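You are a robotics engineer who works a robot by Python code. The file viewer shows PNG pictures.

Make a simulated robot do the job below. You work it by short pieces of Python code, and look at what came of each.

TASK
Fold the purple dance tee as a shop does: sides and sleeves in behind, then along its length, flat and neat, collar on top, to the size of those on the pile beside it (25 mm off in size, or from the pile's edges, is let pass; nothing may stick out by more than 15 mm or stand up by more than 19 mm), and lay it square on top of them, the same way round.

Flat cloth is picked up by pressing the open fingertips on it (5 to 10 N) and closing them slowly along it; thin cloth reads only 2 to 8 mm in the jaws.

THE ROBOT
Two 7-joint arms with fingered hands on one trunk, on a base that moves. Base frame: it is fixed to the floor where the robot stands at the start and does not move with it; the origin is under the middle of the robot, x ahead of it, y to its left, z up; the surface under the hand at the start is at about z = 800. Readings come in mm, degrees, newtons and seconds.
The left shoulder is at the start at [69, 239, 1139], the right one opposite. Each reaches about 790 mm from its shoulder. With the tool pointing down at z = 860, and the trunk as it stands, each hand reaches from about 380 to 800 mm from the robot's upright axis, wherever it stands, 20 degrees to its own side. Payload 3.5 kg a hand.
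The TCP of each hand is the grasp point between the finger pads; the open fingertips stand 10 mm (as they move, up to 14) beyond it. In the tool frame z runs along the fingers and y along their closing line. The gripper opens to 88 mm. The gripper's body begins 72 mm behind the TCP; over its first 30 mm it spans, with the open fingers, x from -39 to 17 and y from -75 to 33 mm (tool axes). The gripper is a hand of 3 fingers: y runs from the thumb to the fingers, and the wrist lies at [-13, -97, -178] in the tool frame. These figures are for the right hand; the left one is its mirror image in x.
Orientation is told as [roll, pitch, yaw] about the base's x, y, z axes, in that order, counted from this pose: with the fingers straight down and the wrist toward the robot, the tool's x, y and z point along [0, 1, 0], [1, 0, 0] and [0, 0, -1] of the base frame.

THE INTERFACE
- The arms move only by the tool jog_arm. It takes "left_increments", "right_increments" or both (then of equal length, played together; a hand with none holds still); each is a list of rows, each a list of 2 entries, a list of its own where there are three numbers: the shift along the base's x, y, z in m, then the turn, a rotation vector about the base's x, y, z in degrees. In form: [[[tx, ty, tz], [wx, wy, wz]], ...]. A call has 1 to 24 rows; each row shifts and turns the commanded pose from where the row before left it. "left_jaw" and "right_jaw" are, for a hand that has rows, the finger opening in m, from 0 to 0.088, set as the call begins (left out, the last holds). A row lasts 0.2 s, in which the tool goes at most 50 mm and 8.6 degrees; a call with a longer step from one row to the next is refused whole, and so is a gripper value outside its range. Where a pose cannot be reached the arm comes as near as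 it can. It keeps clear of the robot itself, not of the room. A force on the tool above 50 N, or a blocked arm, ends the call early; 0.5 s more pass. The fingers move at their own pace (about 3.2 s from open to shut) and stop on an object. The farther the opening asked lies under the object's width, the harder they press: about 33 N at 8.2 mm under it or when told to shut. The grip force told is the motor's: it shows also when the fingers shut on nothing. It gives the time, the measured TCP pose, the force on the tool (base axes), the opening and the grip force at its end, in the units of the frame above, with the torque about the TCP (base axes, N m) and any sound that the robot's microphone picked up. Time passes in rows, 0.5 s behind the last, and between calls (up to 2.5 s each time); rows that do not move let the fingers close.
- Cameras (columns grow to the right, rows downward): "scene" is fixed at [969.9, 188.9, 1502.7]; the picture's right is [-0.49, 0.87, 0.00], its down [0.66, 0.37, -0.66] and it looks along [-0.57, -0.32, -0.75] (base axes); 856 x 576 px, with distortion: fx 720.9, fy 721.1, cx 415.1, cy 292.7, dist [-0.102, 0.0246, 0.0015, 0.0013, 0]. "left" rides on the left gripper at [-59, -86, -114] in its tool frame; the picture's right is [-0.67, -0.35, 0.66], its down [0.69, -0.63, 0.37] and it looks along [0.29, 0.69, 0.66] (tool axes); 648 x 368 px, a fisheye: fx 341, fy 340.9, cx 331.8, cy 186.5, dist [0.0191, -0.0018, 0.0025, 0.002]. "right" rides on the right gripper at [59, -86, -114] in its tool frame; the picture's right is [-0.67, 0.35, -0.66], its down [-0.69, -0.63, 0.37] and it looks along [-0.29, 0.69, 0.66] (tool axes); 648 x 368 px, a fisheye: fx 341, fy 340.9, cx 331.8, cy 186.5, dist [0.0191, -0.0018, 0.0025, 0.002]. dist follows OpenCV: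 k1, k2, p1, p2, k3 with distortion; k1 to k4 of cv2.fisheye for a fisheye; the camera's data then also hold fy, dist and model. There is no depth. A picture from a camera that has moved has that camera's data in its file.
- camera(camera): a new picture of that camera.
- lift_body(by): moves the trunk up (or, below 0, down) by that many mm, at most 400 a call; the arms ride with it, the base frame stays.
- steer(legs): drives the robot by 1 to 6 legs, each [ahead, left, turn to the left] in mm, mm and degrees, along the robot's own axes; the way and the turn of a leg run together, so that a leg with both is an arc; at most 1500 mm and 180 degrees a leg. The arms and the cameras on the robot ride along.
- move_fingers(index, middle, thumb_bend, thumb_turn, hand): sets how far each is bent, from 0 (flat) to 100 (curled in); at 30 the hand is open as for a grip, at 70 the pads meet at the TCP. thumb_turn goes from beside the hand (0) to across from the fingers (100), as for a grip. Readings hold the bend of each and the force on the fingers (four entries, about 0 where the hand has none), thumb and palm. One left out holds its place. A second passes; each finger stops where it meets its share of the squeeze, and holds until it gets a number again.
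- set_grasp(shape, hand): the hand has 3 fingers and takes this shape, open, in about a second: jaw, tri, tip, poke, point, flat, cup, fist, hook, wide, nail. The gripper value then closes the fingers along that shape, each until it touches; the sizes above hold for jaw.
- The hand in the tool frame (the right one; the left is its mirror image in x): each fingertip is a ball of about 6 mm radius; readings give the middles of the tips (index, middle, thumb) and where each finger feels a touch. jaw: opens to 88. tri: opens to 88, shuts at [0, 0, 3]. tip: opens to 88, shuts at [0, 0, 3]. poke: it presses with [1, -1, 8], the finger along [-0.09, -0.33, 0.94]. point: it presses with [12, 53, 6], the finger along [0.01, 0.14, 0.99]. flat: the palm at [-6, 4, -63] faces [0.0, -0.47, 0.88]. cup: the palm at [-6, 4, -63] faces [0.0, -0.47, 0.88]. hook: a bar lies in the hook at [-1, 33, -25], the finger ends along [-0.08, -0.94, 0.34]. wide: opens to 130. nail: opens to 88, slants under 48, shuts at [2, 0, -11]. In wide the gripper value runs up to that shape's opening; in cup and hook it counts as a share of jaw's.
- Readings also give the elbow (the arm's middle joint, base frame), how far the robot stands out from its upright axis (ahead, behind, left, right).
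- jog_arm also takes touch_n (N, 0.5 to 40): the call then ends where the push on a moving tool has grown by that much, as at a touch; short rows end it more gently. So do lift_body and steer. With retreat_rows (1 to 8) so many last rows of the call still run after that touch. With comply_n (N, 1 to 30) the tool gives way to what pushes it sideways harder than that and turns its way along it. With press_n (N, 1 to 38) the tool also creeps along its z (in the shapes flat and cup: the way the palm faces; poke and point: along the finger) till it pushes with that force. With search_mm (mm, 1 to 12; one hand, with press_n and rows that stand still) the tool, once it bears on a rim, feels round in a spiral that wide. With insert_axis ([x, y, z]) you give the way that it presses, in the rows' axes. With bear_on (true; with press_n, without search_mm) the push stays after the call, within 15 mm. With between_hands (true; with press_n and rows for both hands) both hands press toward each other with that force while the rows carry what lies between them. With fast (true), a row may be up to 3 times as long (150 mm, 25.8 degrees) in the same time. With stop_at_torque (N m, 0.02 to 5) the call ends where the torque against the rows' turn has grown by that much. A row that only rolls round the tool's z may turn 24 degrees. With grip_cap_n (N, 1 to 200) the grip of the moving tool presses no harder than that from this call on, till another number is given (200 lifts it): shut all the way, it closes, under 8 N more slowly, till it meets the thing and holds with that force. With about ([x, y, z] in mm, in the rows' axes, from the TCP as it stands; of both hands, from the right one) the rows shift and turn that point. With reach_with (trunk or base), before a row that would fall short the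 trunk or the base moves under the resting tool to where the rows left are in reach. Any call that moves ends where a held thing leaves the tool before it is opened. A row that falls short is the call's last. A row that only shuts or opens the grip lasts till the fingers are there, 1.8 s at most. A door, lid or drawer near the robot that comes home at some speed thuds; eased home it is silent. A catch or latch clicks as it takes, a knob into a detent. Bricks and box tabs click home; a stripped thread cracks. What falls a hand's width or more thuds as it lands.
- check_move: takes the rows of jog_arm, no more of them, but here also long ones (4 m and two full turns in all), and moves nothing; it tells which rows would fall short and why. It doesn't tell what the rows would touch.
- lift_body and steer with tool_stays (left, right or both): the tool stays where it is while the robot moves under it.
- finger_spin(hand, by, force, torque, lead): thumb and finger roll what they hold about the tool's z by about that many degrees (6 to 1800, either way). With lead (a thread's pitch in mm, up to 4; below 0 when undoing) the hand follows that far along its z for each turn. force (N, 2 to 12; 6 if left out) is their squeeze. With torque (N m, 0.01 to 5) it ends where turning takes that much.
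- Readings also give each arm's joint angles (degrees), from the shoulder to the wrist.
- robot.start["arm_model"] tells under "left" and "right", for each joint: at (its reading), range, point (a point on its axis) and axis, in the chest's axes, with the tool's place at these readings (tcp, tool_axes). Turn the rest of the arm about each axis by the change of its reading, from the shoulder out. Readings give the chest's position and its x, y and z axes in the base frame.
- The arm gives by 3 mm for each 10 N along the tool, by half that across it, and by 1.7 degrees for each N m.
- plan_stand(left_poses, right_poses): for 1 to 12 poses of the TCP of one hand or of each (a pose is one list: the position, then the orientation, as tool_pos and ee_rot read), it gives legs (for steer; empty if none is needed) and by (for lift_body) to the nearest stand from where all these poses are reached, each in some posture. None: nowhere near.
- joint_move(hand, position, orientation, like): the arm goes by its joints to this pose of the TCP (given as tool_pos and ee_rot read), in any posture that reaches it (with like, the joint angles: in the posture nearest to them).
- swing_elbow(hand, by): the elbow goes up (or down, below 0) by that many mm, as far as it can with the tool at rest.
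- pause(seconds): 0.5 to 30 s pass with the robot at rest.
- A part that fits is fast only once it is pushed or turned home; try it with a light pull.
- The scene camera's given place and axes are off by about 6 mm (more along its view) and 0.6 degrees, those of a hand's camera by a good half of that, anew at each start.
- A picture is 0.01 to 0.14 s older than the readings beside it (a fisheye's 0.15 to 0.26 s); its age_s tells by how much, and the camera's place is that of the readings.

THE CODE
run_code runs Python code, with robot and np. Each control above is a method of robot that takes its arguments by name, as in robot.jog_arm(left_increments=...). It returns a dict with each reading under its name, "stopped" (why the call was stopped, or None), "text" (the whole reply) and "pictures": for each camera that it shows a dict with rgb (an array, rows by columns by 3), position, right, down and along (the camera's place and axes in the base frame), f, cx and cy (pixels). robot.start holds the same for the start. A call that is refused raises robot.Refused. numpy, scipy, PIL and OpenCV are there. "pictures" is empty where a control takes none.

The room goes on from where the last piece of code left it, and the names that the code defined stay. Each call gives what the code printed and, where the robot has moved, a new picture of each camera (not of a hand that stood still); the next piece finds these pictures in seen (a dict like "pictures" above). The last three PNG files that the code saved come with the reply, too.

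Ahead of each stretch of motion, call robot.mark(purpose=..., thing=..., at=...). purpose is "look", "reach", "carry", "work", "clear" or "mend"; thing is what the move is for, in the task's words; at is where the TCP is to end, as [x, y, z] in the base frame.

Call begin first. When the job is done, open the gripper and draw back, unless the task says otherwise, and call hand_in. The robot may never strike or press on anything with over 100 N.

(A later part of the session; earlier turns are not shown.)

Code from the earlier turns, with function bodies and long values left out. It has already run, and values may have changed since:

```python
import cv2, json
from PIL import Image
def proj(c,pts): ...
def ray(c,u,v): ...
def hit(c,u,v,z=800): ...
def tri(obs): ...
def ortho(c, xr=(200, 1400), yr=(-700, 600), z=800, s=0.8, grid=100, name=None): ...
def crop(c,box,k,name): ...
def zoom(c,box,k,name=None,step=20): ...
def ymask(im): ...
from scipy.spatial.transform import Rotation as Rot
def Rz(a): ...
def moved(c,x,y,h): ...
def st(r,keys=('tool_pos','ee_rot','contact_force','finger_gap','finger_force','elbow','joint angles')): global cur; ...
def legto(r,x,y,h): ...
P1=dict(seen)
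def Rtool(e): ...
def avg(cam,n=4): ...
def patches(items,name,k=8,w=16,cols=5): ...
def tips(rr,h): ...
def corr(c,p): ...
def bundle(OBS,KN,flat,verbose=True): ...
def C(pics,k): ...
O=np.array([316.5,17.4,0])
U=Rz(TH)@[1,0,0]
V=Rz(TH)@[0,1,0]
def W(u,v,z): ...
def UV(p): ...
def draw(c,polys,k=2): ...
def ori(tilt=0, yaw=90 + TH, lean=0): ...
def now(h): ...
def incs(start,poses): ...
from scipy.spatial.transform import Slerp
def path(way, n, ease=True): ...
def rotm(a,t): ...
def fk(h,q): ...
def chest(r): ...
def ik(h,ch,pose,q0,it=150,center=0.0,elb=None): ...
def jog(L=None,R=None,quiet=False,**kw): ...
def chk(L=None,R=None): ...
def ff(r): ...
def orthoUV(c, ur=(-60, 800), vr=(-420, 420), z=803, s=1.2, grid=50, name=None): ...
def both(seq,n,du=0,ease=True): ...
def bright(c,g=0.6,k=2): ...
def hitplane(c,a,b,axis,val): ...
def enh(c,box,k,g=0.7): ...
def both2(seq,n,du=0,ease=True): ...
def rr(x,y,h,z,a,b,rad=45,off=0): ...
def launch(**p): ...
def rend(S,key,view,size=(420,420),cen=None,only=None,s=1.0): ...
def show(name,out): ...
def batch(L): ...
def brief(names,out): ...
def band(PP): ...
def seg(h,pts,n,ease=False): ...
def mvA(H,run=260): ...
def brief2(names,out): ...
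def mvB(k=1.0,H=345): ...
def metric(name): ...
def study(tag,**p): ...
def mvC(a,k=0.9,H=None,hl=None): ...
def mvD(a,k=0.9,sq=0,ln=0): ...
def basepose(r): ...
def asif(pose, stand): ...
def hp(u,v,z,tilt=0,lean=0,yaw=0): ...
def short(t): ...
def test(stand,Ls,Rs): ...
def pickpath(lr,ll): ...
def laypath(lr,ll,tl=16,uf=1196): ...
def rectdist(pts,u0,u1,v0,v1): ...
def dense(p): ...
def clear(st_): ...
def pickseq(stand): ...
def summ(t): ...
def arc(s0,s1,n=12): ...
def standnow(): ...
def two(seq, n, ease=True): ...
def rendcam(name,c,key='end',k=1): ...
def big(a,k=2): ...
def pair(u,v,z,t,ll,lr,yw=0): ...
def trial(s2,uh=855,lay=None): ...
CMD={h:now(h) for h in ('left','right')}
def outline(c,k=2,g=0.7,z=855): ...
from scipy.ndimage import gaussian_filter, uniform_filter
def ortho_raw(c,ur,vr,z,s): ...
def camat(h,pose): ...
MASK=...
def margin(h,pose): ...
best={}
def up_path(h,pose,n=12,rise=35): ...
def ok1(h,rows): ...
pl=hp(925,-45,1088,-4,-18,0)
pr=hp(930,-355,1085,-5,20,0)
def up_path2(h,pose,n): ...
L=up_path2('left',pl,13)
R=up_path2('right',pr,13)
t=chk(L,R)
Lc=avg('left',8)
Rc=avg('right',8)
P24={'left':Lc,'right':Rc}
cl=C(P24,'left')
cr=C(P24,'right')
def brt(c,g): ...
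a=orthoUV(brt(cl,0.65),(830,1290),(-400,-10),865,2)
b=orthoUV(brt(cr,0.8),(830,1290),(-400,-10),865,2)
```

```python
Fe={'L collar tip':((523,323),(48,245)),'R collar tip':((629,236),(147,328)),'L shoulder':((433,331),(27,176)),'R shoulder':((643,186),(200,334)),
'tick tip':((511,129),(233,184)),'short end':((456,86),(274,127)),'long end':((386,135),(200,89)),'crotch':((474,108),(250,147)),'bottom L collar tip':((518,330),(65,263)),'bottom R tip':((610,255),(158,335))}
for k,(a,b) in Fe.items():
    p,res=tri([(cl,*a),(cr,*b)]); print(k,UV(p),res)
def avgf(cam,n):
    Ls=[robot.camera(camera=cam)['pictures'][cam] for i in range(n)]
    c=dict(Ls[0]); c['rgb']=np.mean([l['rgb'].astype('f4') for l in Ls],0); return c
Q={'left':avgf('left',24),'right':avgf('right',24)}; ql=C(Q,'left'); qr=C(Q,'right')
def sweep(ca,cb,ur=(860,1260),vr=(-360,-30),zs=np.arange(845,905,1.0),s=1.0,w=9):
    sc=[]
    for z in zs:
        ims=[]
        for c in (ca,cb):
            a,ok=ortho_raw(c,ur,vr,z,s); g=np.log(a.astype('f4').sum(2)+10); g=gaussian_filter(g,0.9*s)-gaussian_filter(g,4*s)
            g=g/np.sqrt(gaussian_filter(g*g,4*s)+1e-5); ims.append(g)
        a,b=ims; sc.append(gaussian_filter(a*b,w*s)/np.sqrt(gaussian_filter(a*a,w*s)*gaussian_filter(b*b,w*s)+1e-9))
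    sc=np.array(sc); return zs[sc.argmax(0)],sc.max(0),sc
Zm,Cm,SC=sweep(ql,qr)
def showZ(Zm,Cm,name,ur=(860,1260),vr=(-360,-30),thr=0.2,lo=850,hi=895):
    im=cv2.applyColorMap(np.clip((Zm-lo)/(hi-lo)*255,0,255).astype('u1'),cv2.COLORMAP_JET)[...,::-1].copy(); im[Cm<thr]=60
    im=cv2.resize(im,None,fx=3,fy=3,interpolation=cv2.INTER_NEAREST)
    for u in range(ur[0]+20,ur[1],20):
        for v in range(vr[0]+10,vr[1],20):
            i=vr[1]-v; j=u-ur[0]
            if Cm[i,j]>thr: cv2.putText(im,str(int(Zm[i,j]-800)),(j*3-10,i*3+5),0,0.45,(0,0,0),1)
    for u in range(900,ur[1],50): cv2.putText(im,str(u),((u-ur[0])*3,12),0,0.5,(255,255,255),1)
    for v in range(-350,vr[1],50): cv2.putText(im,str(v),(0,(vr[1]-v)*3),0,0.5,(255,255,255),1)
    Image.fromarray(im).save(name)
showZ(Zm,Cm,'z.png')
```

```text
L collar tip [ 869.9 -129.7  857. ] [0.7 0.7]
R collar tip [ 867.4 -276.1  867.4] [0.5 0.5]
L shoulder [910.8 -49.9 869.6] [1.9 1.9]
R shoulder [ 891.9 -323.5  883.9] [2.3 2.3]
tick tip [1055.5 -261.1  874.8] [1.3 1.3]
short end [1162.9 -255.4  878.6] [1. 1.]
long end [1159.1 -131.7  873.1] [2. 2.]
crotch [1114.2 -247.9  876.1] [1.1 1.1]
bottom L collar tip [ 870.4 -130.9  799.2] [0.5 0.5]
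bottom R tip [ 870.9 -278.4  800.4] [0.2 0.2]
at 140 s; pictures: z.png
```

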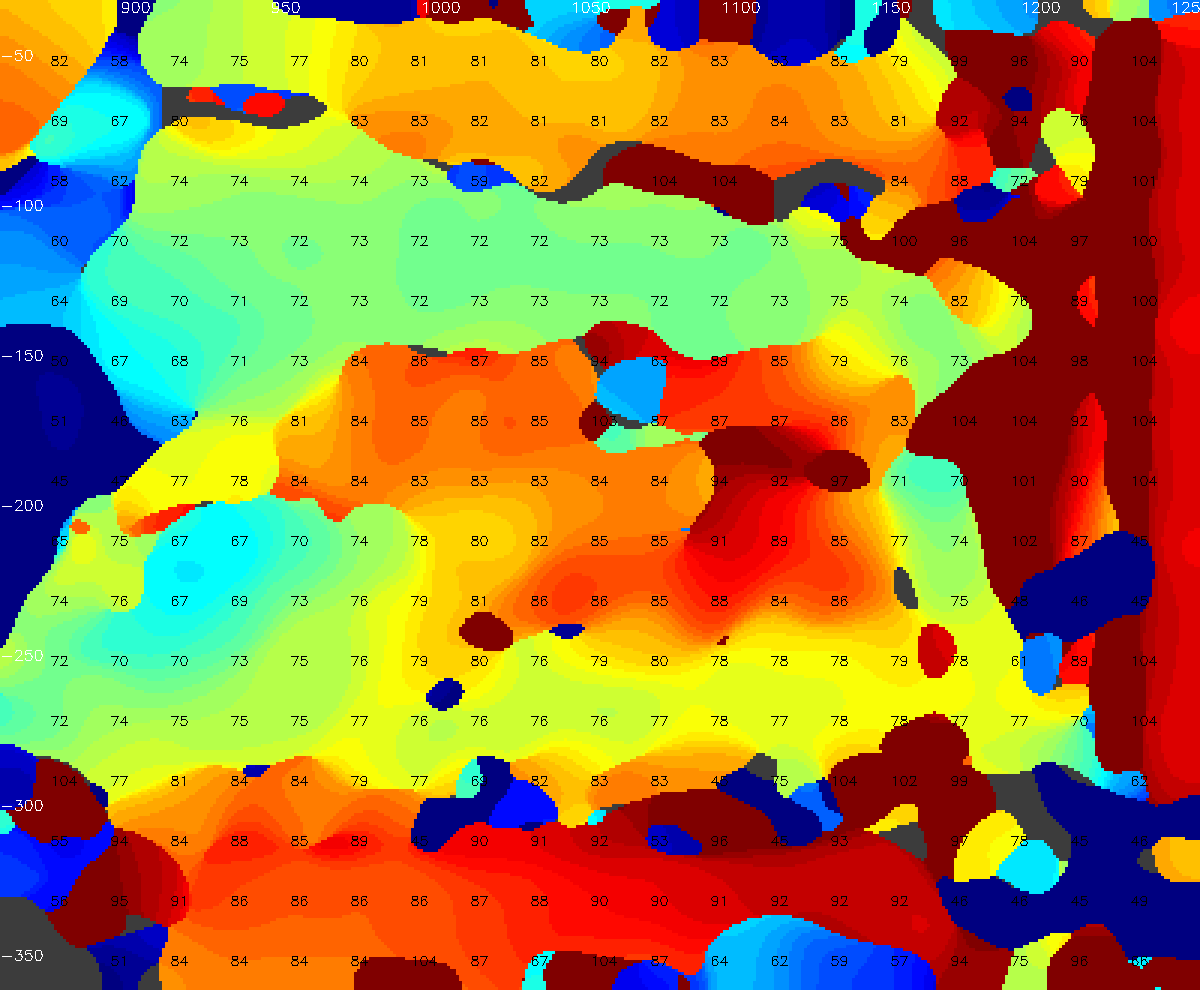

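```python
def preview(h,pose,k=1):
    c=camat(h,pose); im=np.full((368,648,3),190,'u1')
    def line(P_,col):
        for a,b in zip(P_[:-1],P_[1:]):
            for t_ in np.linspace(0,1,40):
                X=W(*(np.array(a)+(np.array(b)-a)*t_))
                if (X-c['position'])@np.array(c['along'])>10:
                    x,y=proj(c,X); cv2.circle(im,(int(x),int(y)),1,col,-1)
    for z,col in ((800,(90,0,0)),(855,(255,0,0))):
        line([(918,-69,z),(1232,-69,z),(1232,-338,z),(918,-347,z),(878,-284,z),(900,-209,z),(878,-135,z),(918,-69,z)],col)
    line([(911,-50,875),(1170,-72,883),(1210,-75,895),(1215,-200,880),(1205,-318,903),(1170,-325,892),(892,-323,885),(867,-276,867),(870,-130,860),(911,-50,875)],(120,0,200))
    ov=im.copy(); cv2.fillPoly(ov,[MASK[h].astype('i4')],(0,120,120)); im=cv2.addWeighted(im,0.5,ov,0.5,0)
    cv2.putText(im,str(UV(c['position']).round()),(5,20),0,0.6,(0,0,0),2); return im
cands={'left':[(960,45,890,20,-10,-15),(960,45,890,20,-20,0),(980,30,890,25,-25,-10)],'right':[(960,-400,900,15,15,30),(1000,-400,900,20,25,10),(1000,-400,900,25,20,25)]}
Image.fromarray(np.vstack([np.hstack([preview(h,hp(*q)) for q in cands[h]]) for h in cands])).save('pv.png')
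```

```text
at 140 s; pictures: pv.png
```

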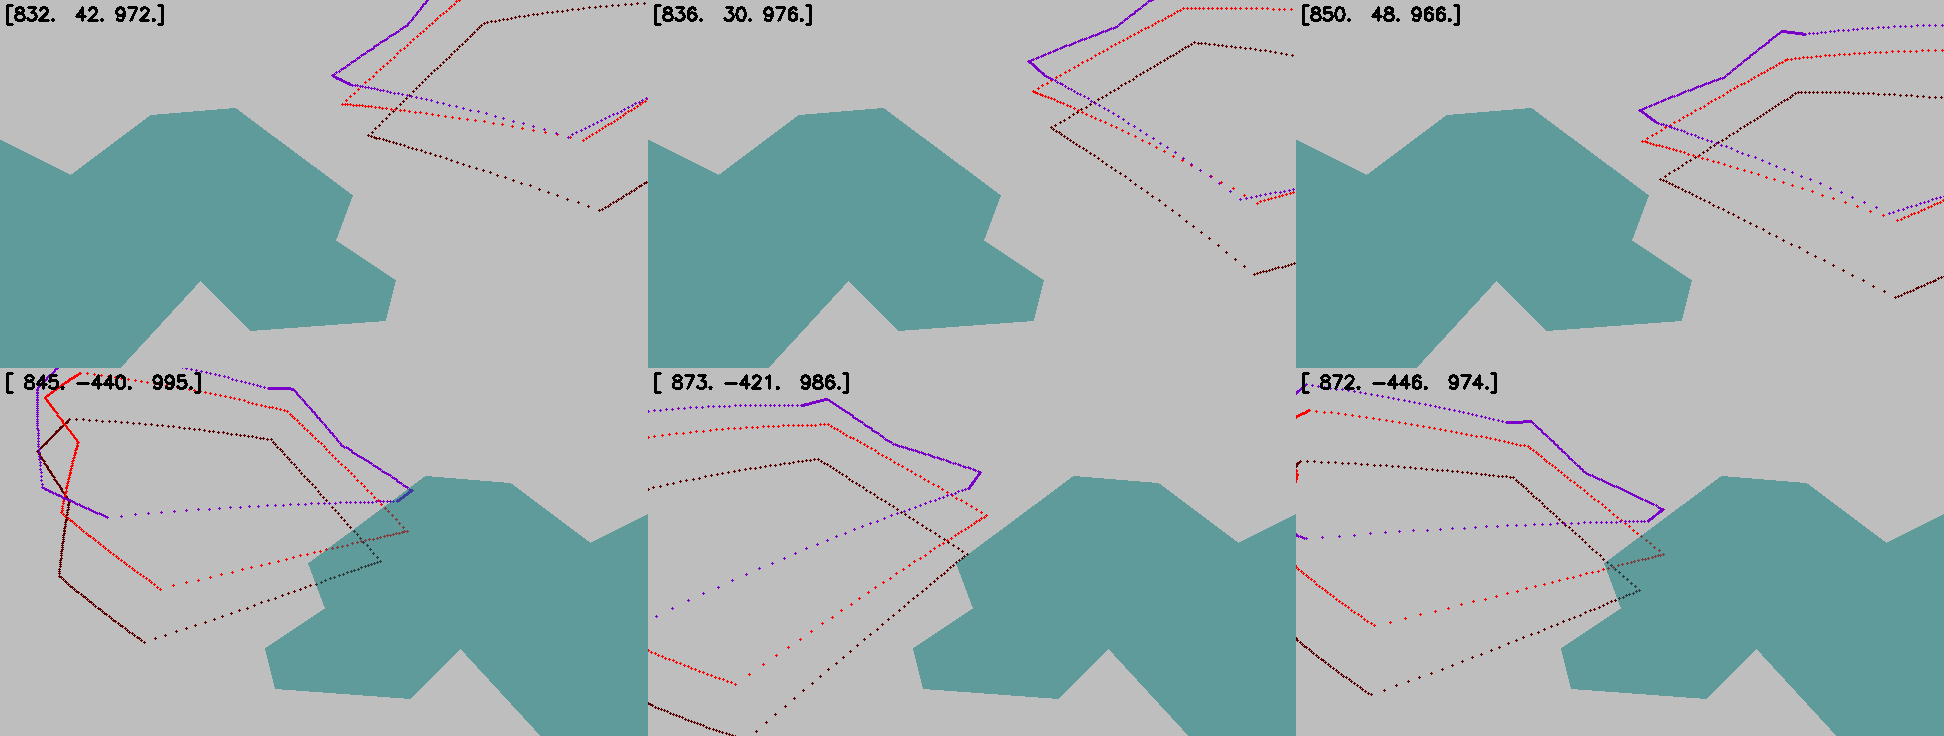

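```python
ims=[]
for i in range(0,21):
    P_=globals().get(f'P{i}')
    if isinstance(P_,dict):
        for h in ('right','left'):
            if h in P_ and isinstance(P_[h],dict):
                a=cv2.resize(np.ascontiguousarray(P_[h]['rgb']).astype('u1'),(324,184)); cv2.putText(a,f'{i}{h[0]}',(5,20),0,0.7,(255,0,0),2); ims.append(a)
while len(ims)%6: ims.append(np.zeros_like(ims[0]))
Image.fromarray(np.vstack([np.hstack(ims[i:i+6]) for i in range(0,len(ims),6)])).save('mont.png')
```

```text
at 140 s; pictures: mont.png
```

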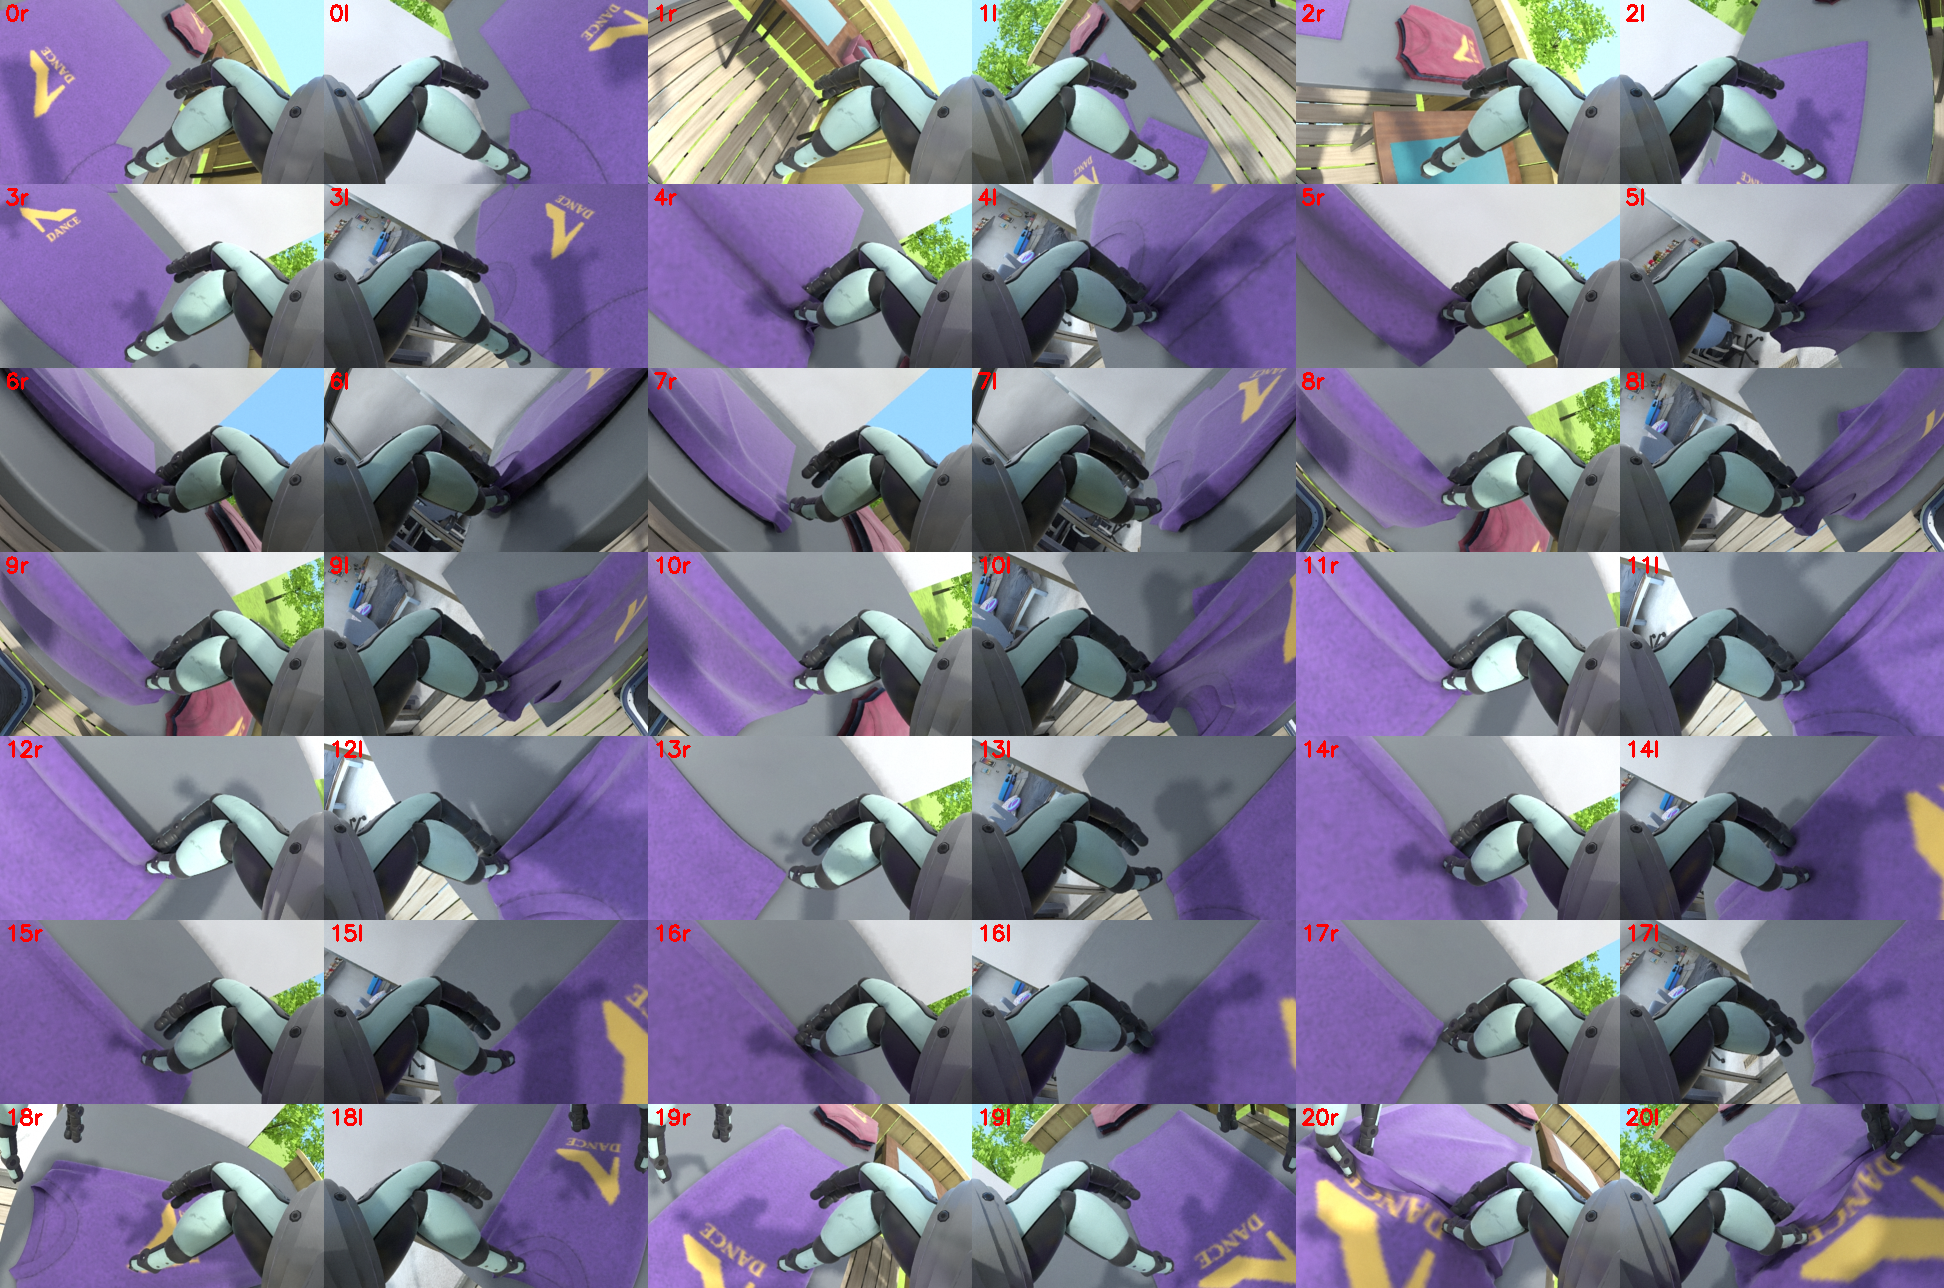

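```python
c1=C(P1,'right'); Image.fromarray(enh(c1,(180,0,440,180),5,0.8)).save('b.png')
for px in [(262,100),(275,75),(295,75),(305,115),(250,115),(250,90)]:
    print(px,[UV(hit(c1,*px,z)).round().tolist() for z in (800,880)])
pl=hp(965,25,885,24,-25,-8); pr=hp(975,-400,895,25,20,20)
L=path([CMD['left'],hp(935,10,990,10,-22,-4),pl],10); R=path([CMD['right'],hp(950,-390,990,10,20,12),pr],10)
t=chk(L,R)
```

```text
(262, 100) [[556.0, -721.0, 800.0], [467.0, -728.0, 880.0]]
(275, 75) [[633.0, -699.0, 800.0], [528.0, -710.0, 880.0]]
(295, 75) [[682.0, -724.0, 800.0], [568.0, -730.0, 880.0]]
(305, 115) [[617.0, -796.0, 800.0], [516.0, -788.0, 880.0]]
(250, 115) [[509.0, -728.0, 800.0], [428.0, -733.0, 880.0]]
(250, 90) [[551.0, -694.0, 800.0], [462.0, -706.0, 880.0]]
left hand would fall short: row 10 (row 10: the arm is stretched; short by 4.0 mm and 0.0 degrees; the last pose is in reach with the trunk moved by -100.0 mm; with reach_with the robot looks for a place from which the rows are in reach)
left fingertips at the last pose, as now bent (base frame): [[1302.0, -9.0, 892.0], [1307.0, 3.0, 887.0], [1262.0, 3.0, 872.0]]
right fingertips at the last pose, as now bent (base frame): [[1292.0, -413.0, 902.0], [1298.0, -425.0, 898.0], [1254.0, -430.0, 881.0]]
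at 140 s; pictures: scene, b.png
```

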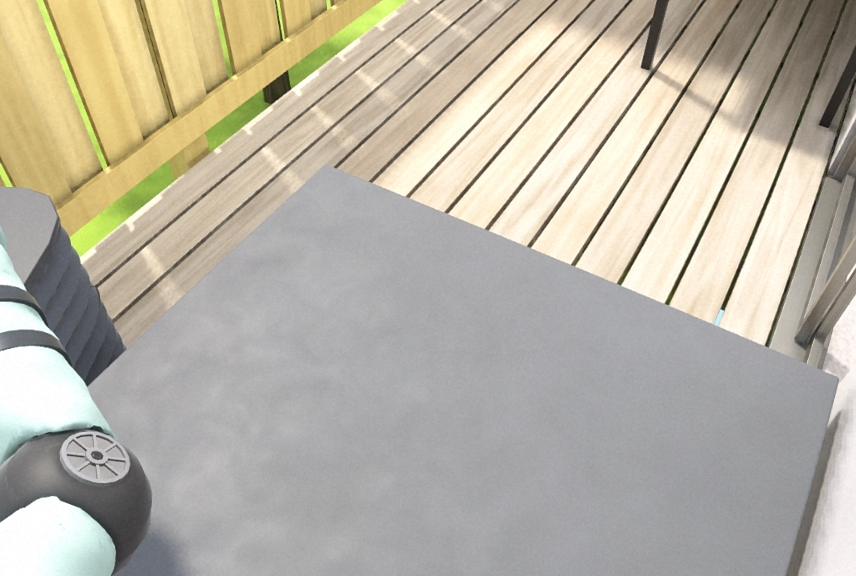

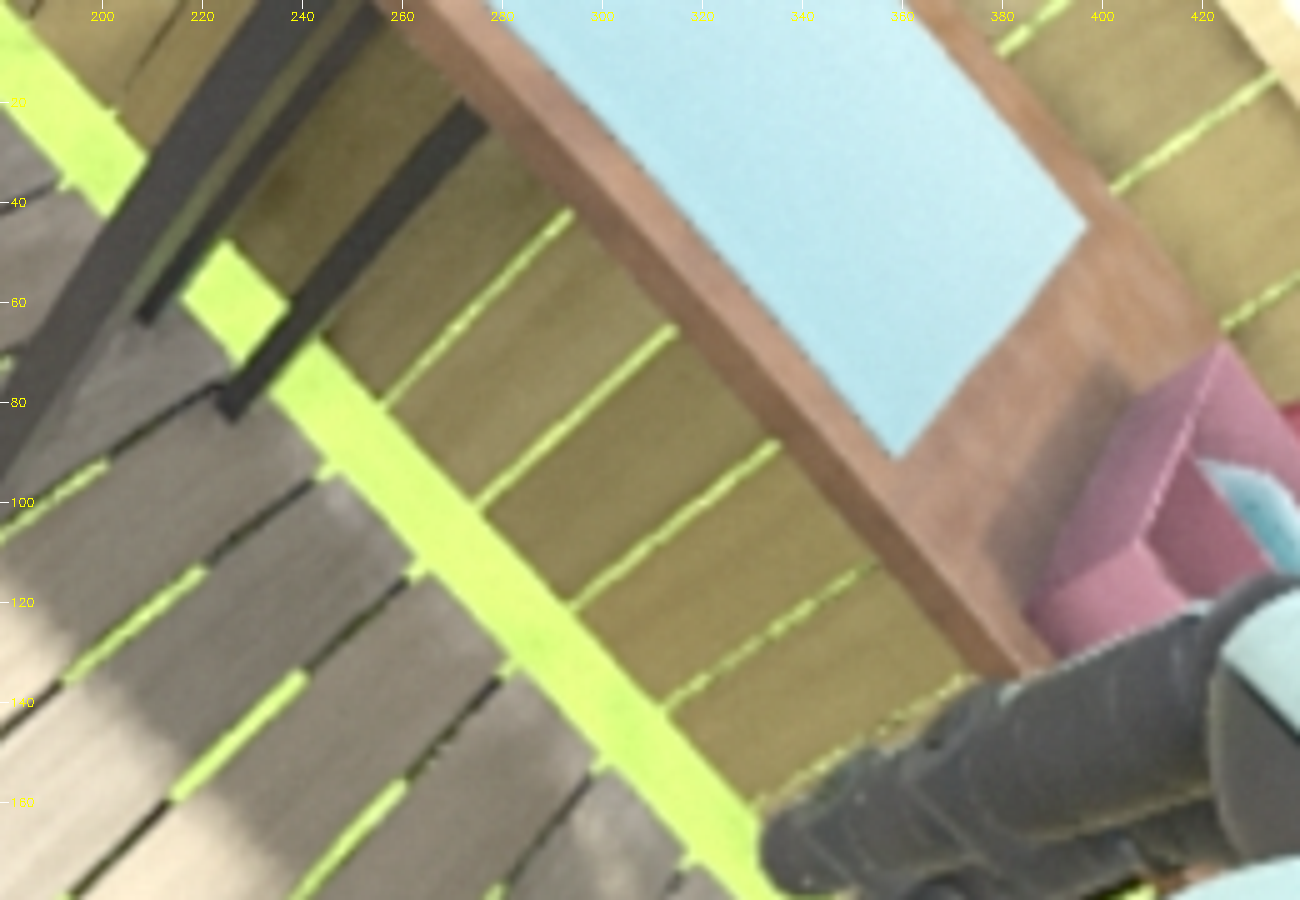

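```python
print('box',UV(hit(c1,385,122,800)))
pl=hp(960,20,887,24,-21,-8); pr=hp(975,-398,897,25,20,20)
L=path([CMD['left'],hp(935,5,990,10,-20,-4),pl],10); R=path([CMD['right'],hp(950,-388,990,10,20,12),pr],10)
t=chk(L,R)
if 'every row' in t:
    robot.mark(purpose='reach',thing='purple dance tee: its side edges, to square it on the pile',at=[float(x) for x in pr[0]])
    r=jog(L,R); ff(r)
```

```text
box [ 840.5 -952.8  800. ]
every row is in reach
left fingertips at the last pose, as now bent (base frame): [[1297.0, -14.0, 894.0], [1301.0, -2.0, 889.0], [1257.0, -2.0, 873.0]]
right fingertips at the last pose, as now bent (base frame): [[1292.0, -411.0, 904.0], [1298.0, -423.0, 900.0], [1254.0, -428.0, 883.0]]
t 143.0 stopped None base [849.4, -601.5, 22.5] chest [861.4, -599.0, 1142.8]
  left {'tool_pos': [1276.6, -5.0, 885.2], 'ee_rot': [-21.1, -23.8, -10.5], 'contact_force': [-0.1, 1.3, -0.6], 'finger_gap': 34.2, 'finger_force': 0.0, 'elbow': [949.0, -119.0, 1009.0], 'joint angles': [51.0, 42.9, 9.6, 37.9, 117.6, -93.0, -32.0]}
  right {'tool_pos': [1272.9, -423.0, 895.8], 'ee_rot': [19.9, -25.0, 17.4], 'contact_force': [-2.3, -0.1, -0.7], 'finger_gap': 33.1, 'finger_force': 0.1, 'elbow': [1292.0, -782.0, 1050.0], 'joint angles': [73.0, 37.1, -85.4, 124.6, 33.4, -107.7, 151.4]}
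    left uvz [960.2, 19.5, 885.2] cmd [960.0, 20.0, 887.0]
    right uvz [974.7, -398.3, 895.8] cmd [975.0, -398.0, 897.0]
    left finger forces [0.0, 0.0, 0.1, 0.0, 0.1, 0.1] tips [[-4.4, 22.9, 2.9], [9.5, 23.3, 2.7], [0.6, -23.4, 3.2]] uvz [960.2, 19.5, 885.2]
    right finger forces [0.1, 0.1, 0.0, 0.1, 0.0, 0.1] tips [[4.6, 22.7, 2.9], [-9.3, 22.7, 3.8], [0.0, -23.6, 3.3]] uvz [974.7, -398.3, 895.8]
at 143 s; pictures: scene, right, left
```

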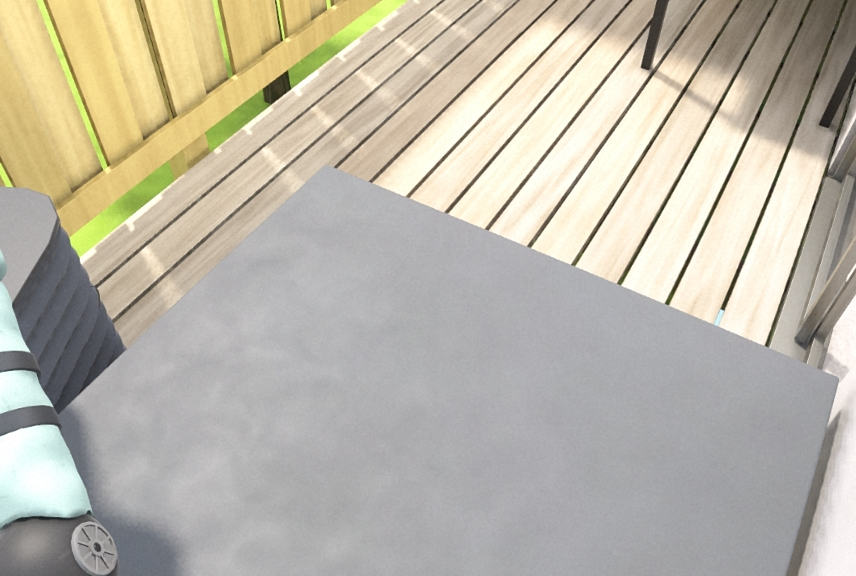

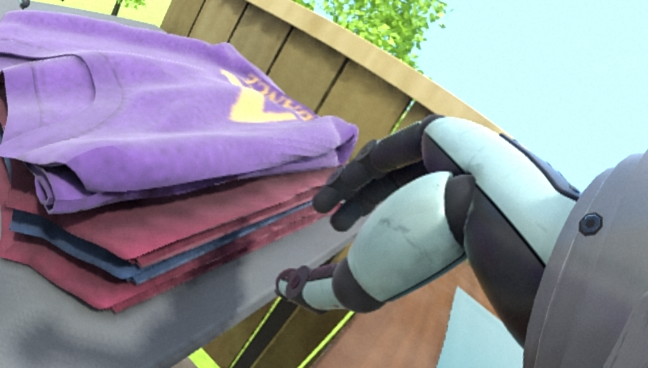

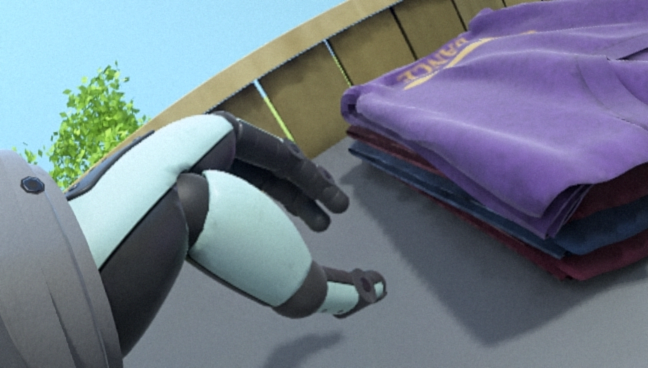

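```python
P25={'left':avg('left',10),'right':avg('right',10)}
dl=C(P25,'left'); dr=C(P25,'right'); print(UV(dl['position']),UV(dr['position']))
Image.fromarray(enh(dl,(320,0,648,300),4,0.55)).save('l0.png')
Image.fromarray(enh(dr,(0,0,380,320),4,0.8)).save('r0.png')
```

```text
[830.   24.5 963.1] [ 843.5 -432.6  969.7]
at 143 s; pictures: l0.png, r0.png
```

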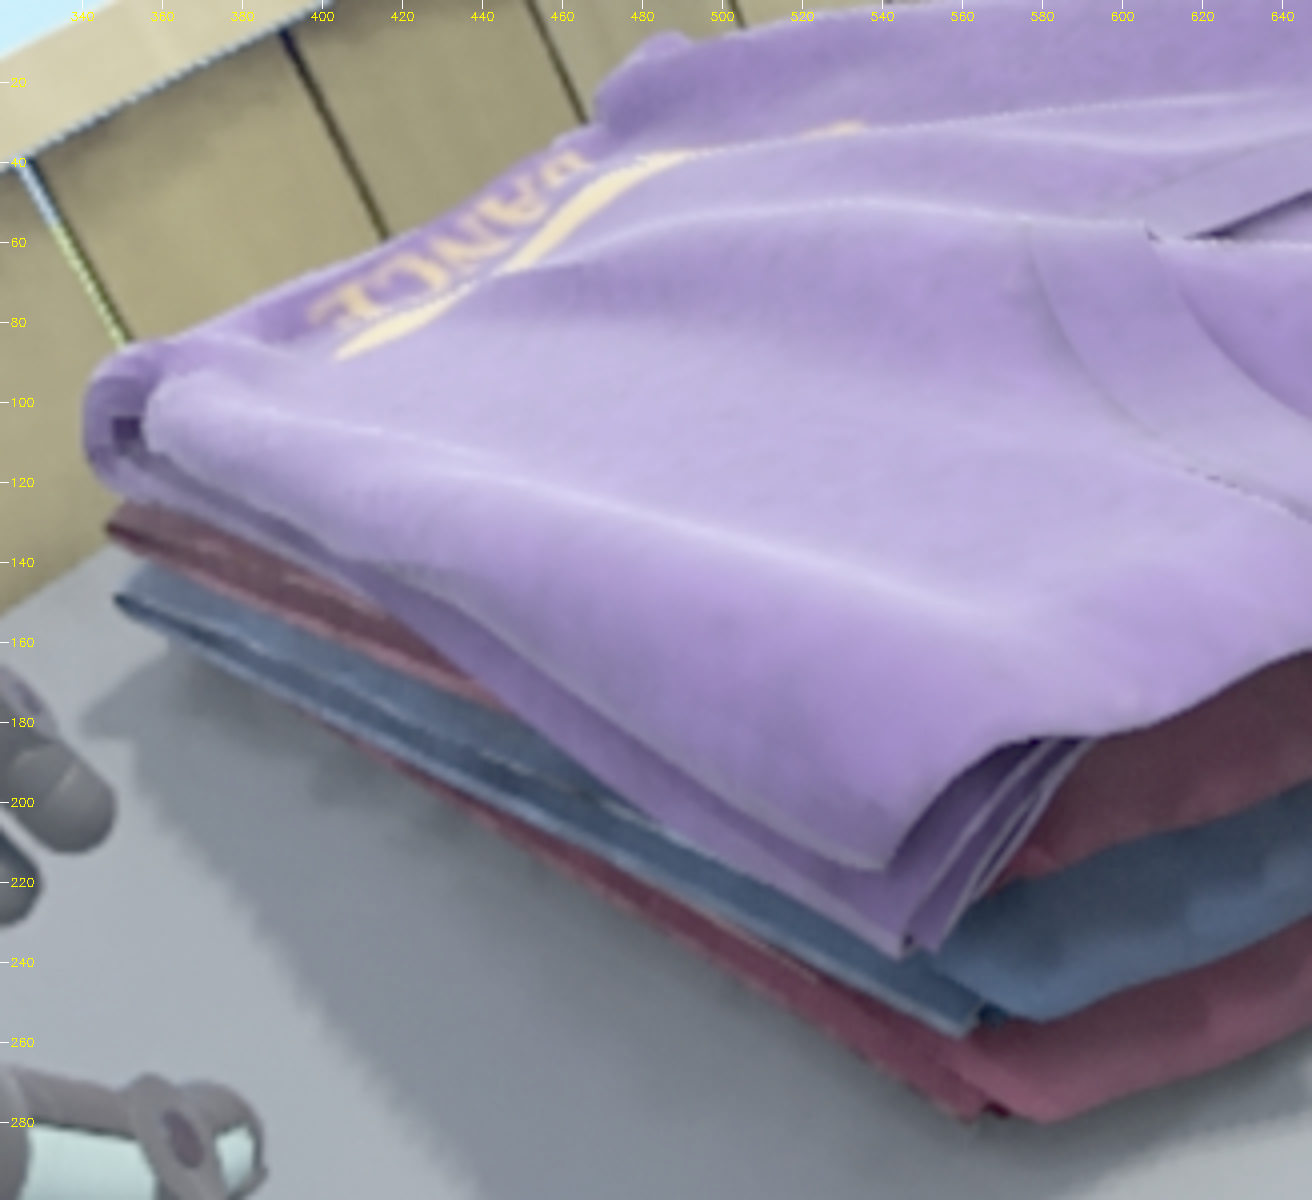

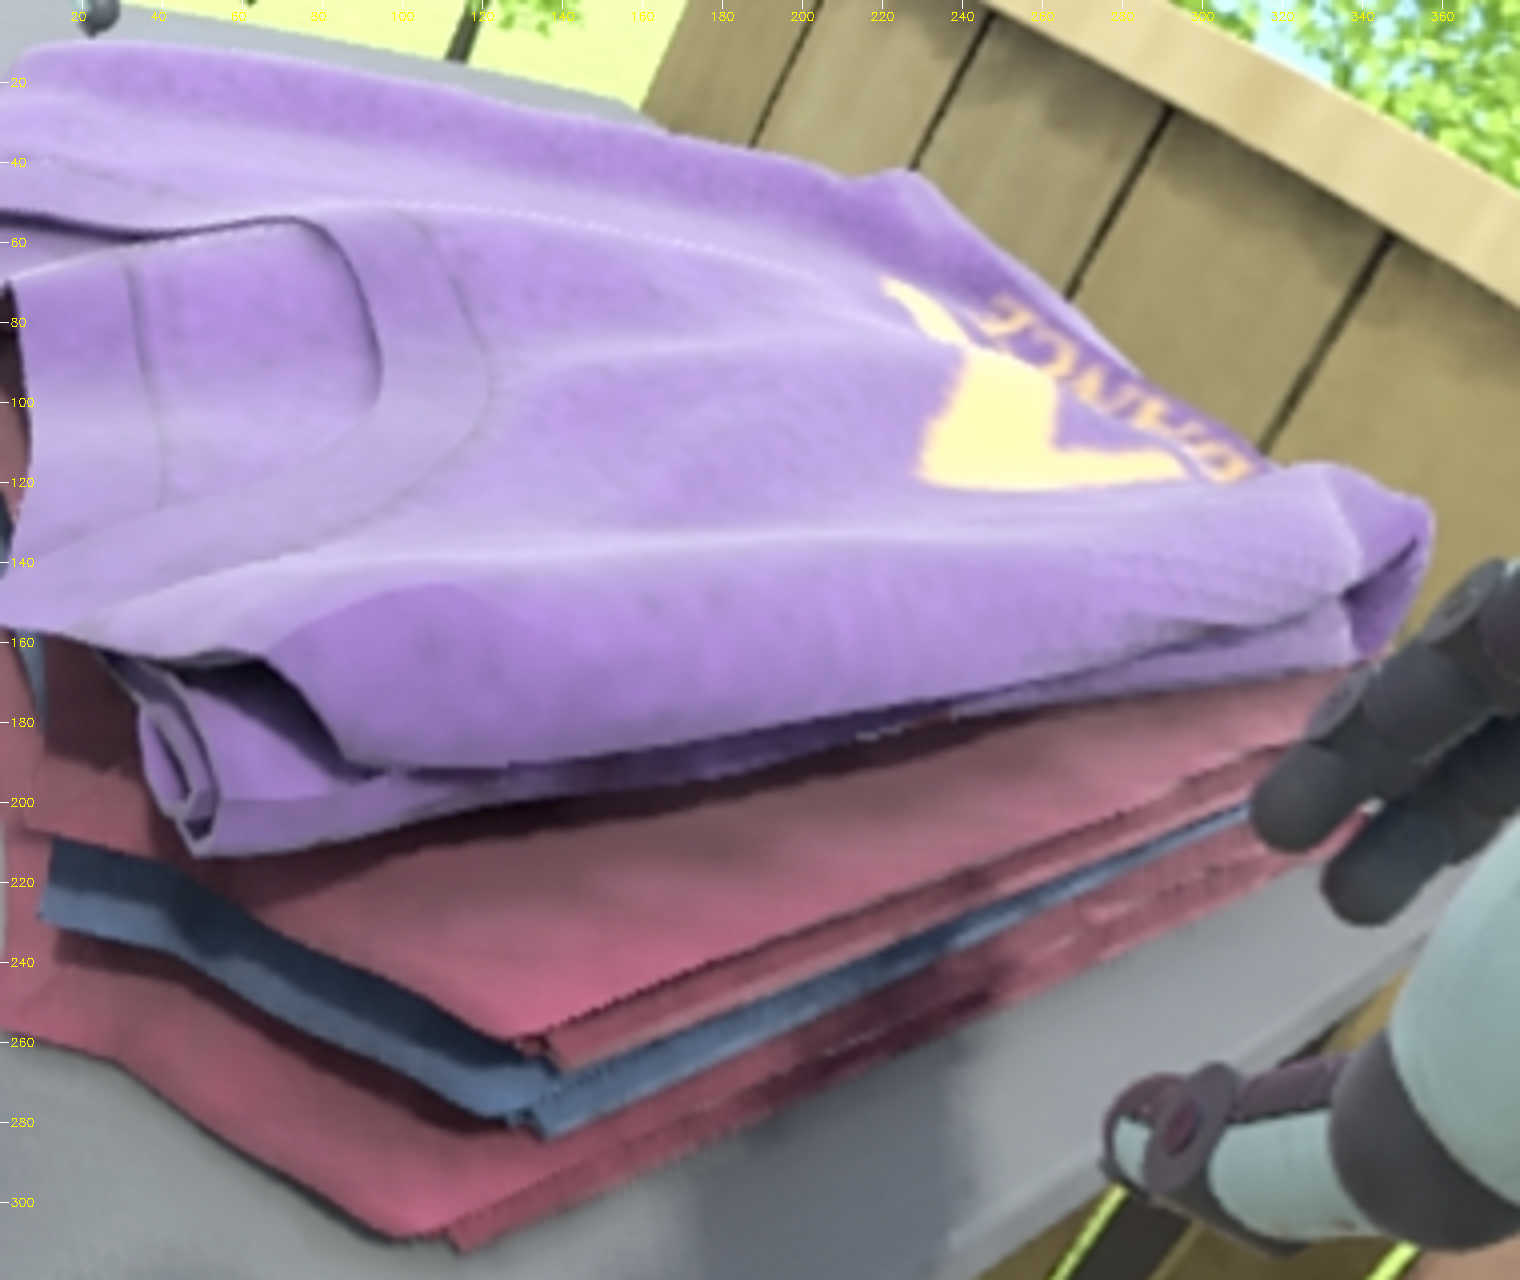

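```python
Fe={'R shoulder':[(dr,90,192),(cr,200,334),(cl,643,186)],'R hem':[(dr,50,213),(cr,186,332)],'pink R sh':[(dr,128,259),(cr,232,326)],'bottom R sh':[(dr,100,309),(cr,220,338)],
'L shoulder':[(dl,541,216),(cl,433,331),(cr,27,176)],'L hem':[(dl,546,239),(cl,438,331)],
'R ear':[(dl,488,8),(dr,352,124),(cl,473,46),(cr,324,125)],'R kink':[(dr,330,115),(cr,302,130),(cl,470,58)],'R notch':[(dr,335,149),(cr,315,150)],'L ear':[(dl,350,87),(dr,226,42),(cl,342,124),(cr,195,49)],
'pink far L':[(dl,346,131),(cl,336,143)],'blue far L':[(dl,348,149),(cl,337,154)],'blue near L':[(dl,561,258),(cl,455,330)],'long end':[(dl,404,88),(dr,221,70),(cl,386,135),(cr,200,89)]}
for k,o in Fe.items():
    p,res=tri(o); print(k,UV(p),res)
def purple(c):
    a=c['rgb'].astype(float); r_,g_,b_=a[...,0],a[...,1],a[...,2]
    m=((b_>g_*1.12)&(r_>g_*1.02)&(b_>r_*1.05))
    m=cv2.morphologyEx(m.astype('u1'),cv2.MORPH_OPEN,np.ones((3,3),'u1'))
    n,lab,stt,_=cv2.connectedComponentsWithStats(m); m=(lab==1+np.argmax(stt[1:,4])).astype('u1')
    m=cv2.morphologyEx(m,cv2.MORPH_CLOSE,np.ones((7,7),'u1'))
    cs_,_=cv2.findContours(m,cv2.RETR_EXTERNAL,cv2.CHAIN_APPROX_NONE); cv2.drawContours(m,cs_,-1,1,-1); return m
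def hull(cams,ur=(860,1260),vr=(-360,-30),zs=np.arange(835,915,1.0)):
    us=np.arange(*ur,2.); vs=np.arange(vr[1],vr[0],-2.); Vv,Uu=np.meshgrid(vs,us,indexing='ij'); ms=[purple(c) for c in cams]; H=np.zeros(Uu.shape)
    for z in zs:
        X=O+Uu[...,None]*U+Vv[...,None]*V+[0,0,z]; ok=np.ones(Uu.shape,bool)
        for c,m in zip(cams,ms):
            a,b=proj(c,X); ins=(a>0)&(a<647)&(b>0)&(b<367)
            ok&=(~ins)|(m[np.clip(b.round().astype(int),0,367),np.clip(a.round().astype(int),0,647)]>0)
        H[ok]=z
    return us,vs,H,ms
us,vs,H,ms=hull([cl,cr,dl,dr])
Image.fromarray(np.vstack([np.hstack([(c['rgb']*(0.35+0.65*m[...,None])).astype('u1') for c,m in list(zip([cl,cr,dl,dr],ms))[i:i+2]]) for i in (0,2)])).save('mk.png')
Hb=np.repeat(np.repeat(H,2,0),2,1); showZ(Hb,(Hb>0)*1.,'z.png',lo=860,hi=905)
```

```text
R shoulder [ 896.1 -327.2  879.4] [8.3 7.2 1.3]
R hem [ 890.7 -310.1  854. ] [4. 4.]
pink R sh [ 919.5 -345.9  849.9] [0.6 0.6]
bottom R sh [ 908.4 -342.   811.6] [2.2 2.2]
L shoulder [911.3 -49.4 869. ] [0.8 1.7 2.2]
L hem [914.4 -52.9 851.4] [1. 1.]
R ear [1184.8 -312.1  906.4] [2.3 1.8 2.  1.1]
R kink [1166.2 -291.4  903.2] [0.4 4.6 4.5]
R notch [1163.5 -318.2  878.4] [1.7 1.7]
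L ear [1192.2  -88.6  902.5] [1.8 2.3 2.7 0.6]
pink far L [1225.   -68.4  850.7] [0.5 0.5]
blue far L [1225.   -60.   829.5] [1. 1.]
blue near L [913.  -65.9 827.5] [5.5 5.5]
long end [1158.2 -132.1  874.9] [1.1 0.5 1.6 2.6]
at 143 s; pictures: mk.png, z.png
```

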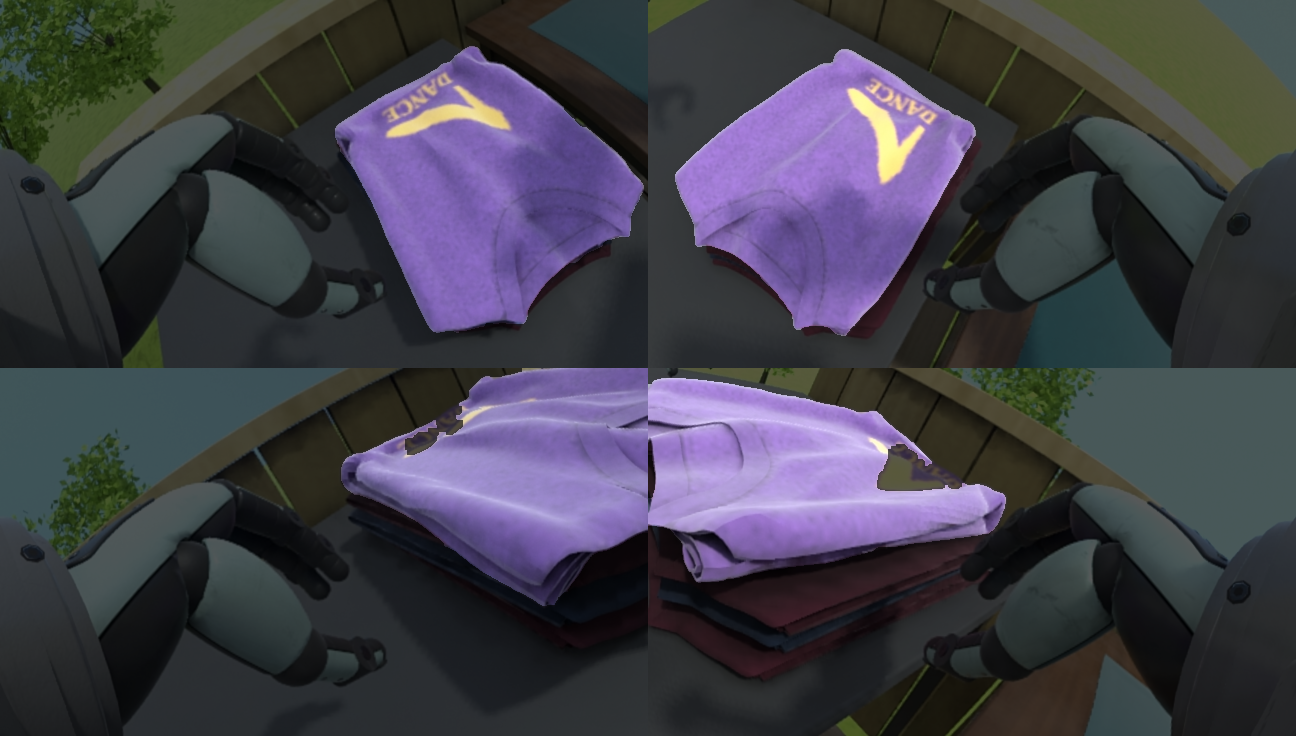

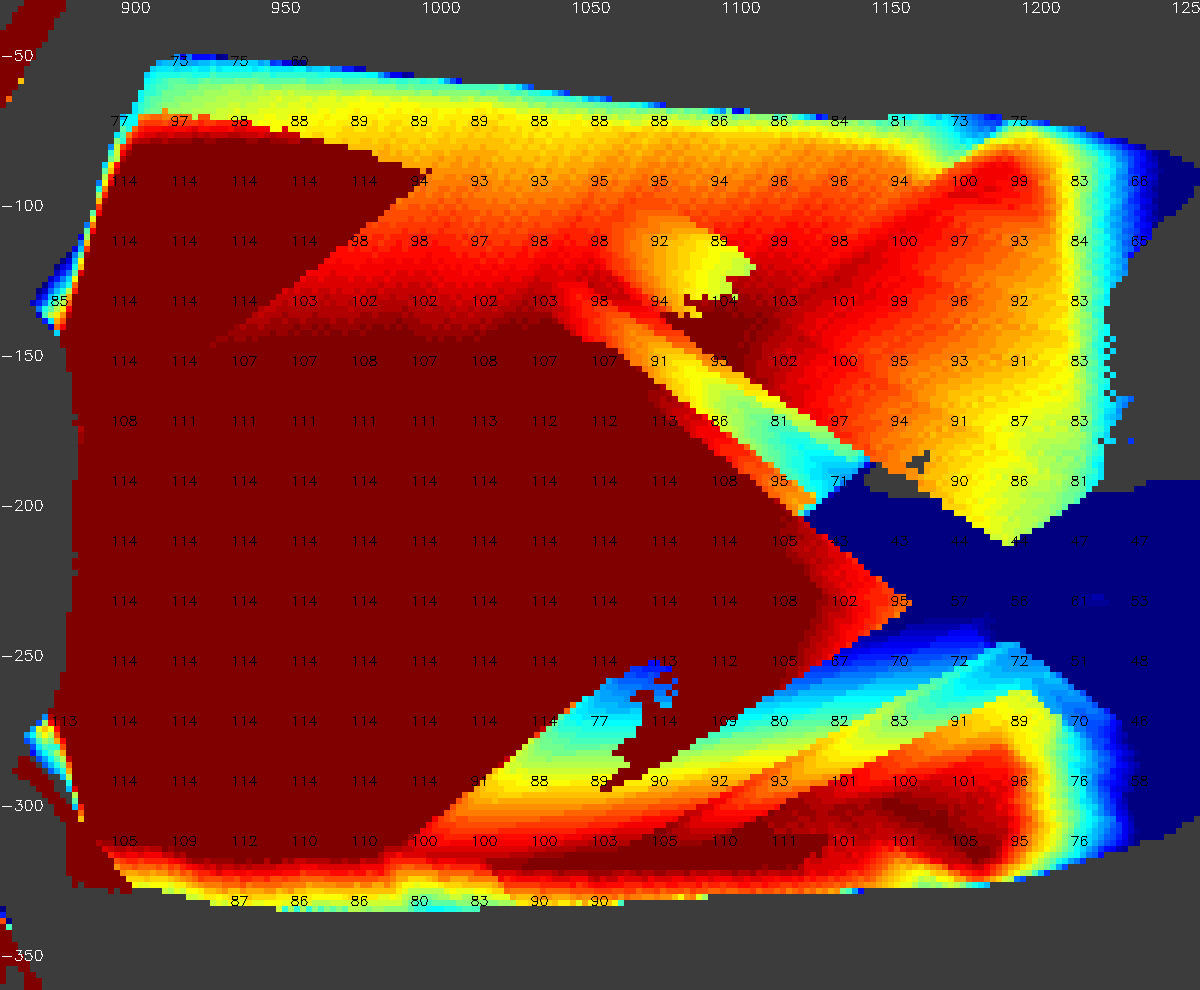

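```python
robot.mark(purpose='reach',thing='purple dance tee: flat hand to smooth it square',at=[float(x) for x in W(930,-345,850)])
r=robot.set_grasp(shape='flat',hand='right'); st(r); ff(r); print(r['right_bend'])
```

```text
t 143.9 stopped None base [849.4, -601.5, 22.5] chest [861.6, -598.9, 1142.8]
  left {'tool_pos': [1276.9, -4.6, 885.9], 'ee_rot': [-21.0, -23.7, -10.5], 'contact_force': [-0.7, 1.4, -0.6], 'finger_gap': 34.2, 'finger_force': 0.0, 'elbow': [949.0, -119.0, 1009.0], 'joint angles': [51.0, 42.9, 9.6, 37.9, 117.6, -93.0, -31.8]}
  right {'tool_pos': [1273.1, -422.9, 896.0], 'ee_rot': [20.0, -25.0, 17.4], 'contact_force': [-2.4, 0.0, -0.7], 'finger_gap': 80.6, 'finger_force': 0.0, 'elbow': [1292.0, -782.0, 1050.0], 'joint angles': [73.1, 37.1, -85.4, 124.6, 33.5, -107.8, 151.4]}
    left finger forces [0.0, 0.0, 0.0, 0.0, 0.0, 0.1] tips [[-4.4, 22.9, 2.9], [9.5, 23.3, 2.7], [0.6, -23.4, 3.2]] uvz [960.4, 19.9, 885.9]
    right finger forces [0.1, 0.0, 0.1, 0.1, 0.1, 0.0] tips [[9.7, 78.2, -17.2], [-9.3, 86.9, -12.3], [39.6, 44.8, -38.8]] uvz [974.9, -398.2, 896.0]
[4.0, 2.0, 33.0, 7.0]
at 144 s; pictures: scene, right
```

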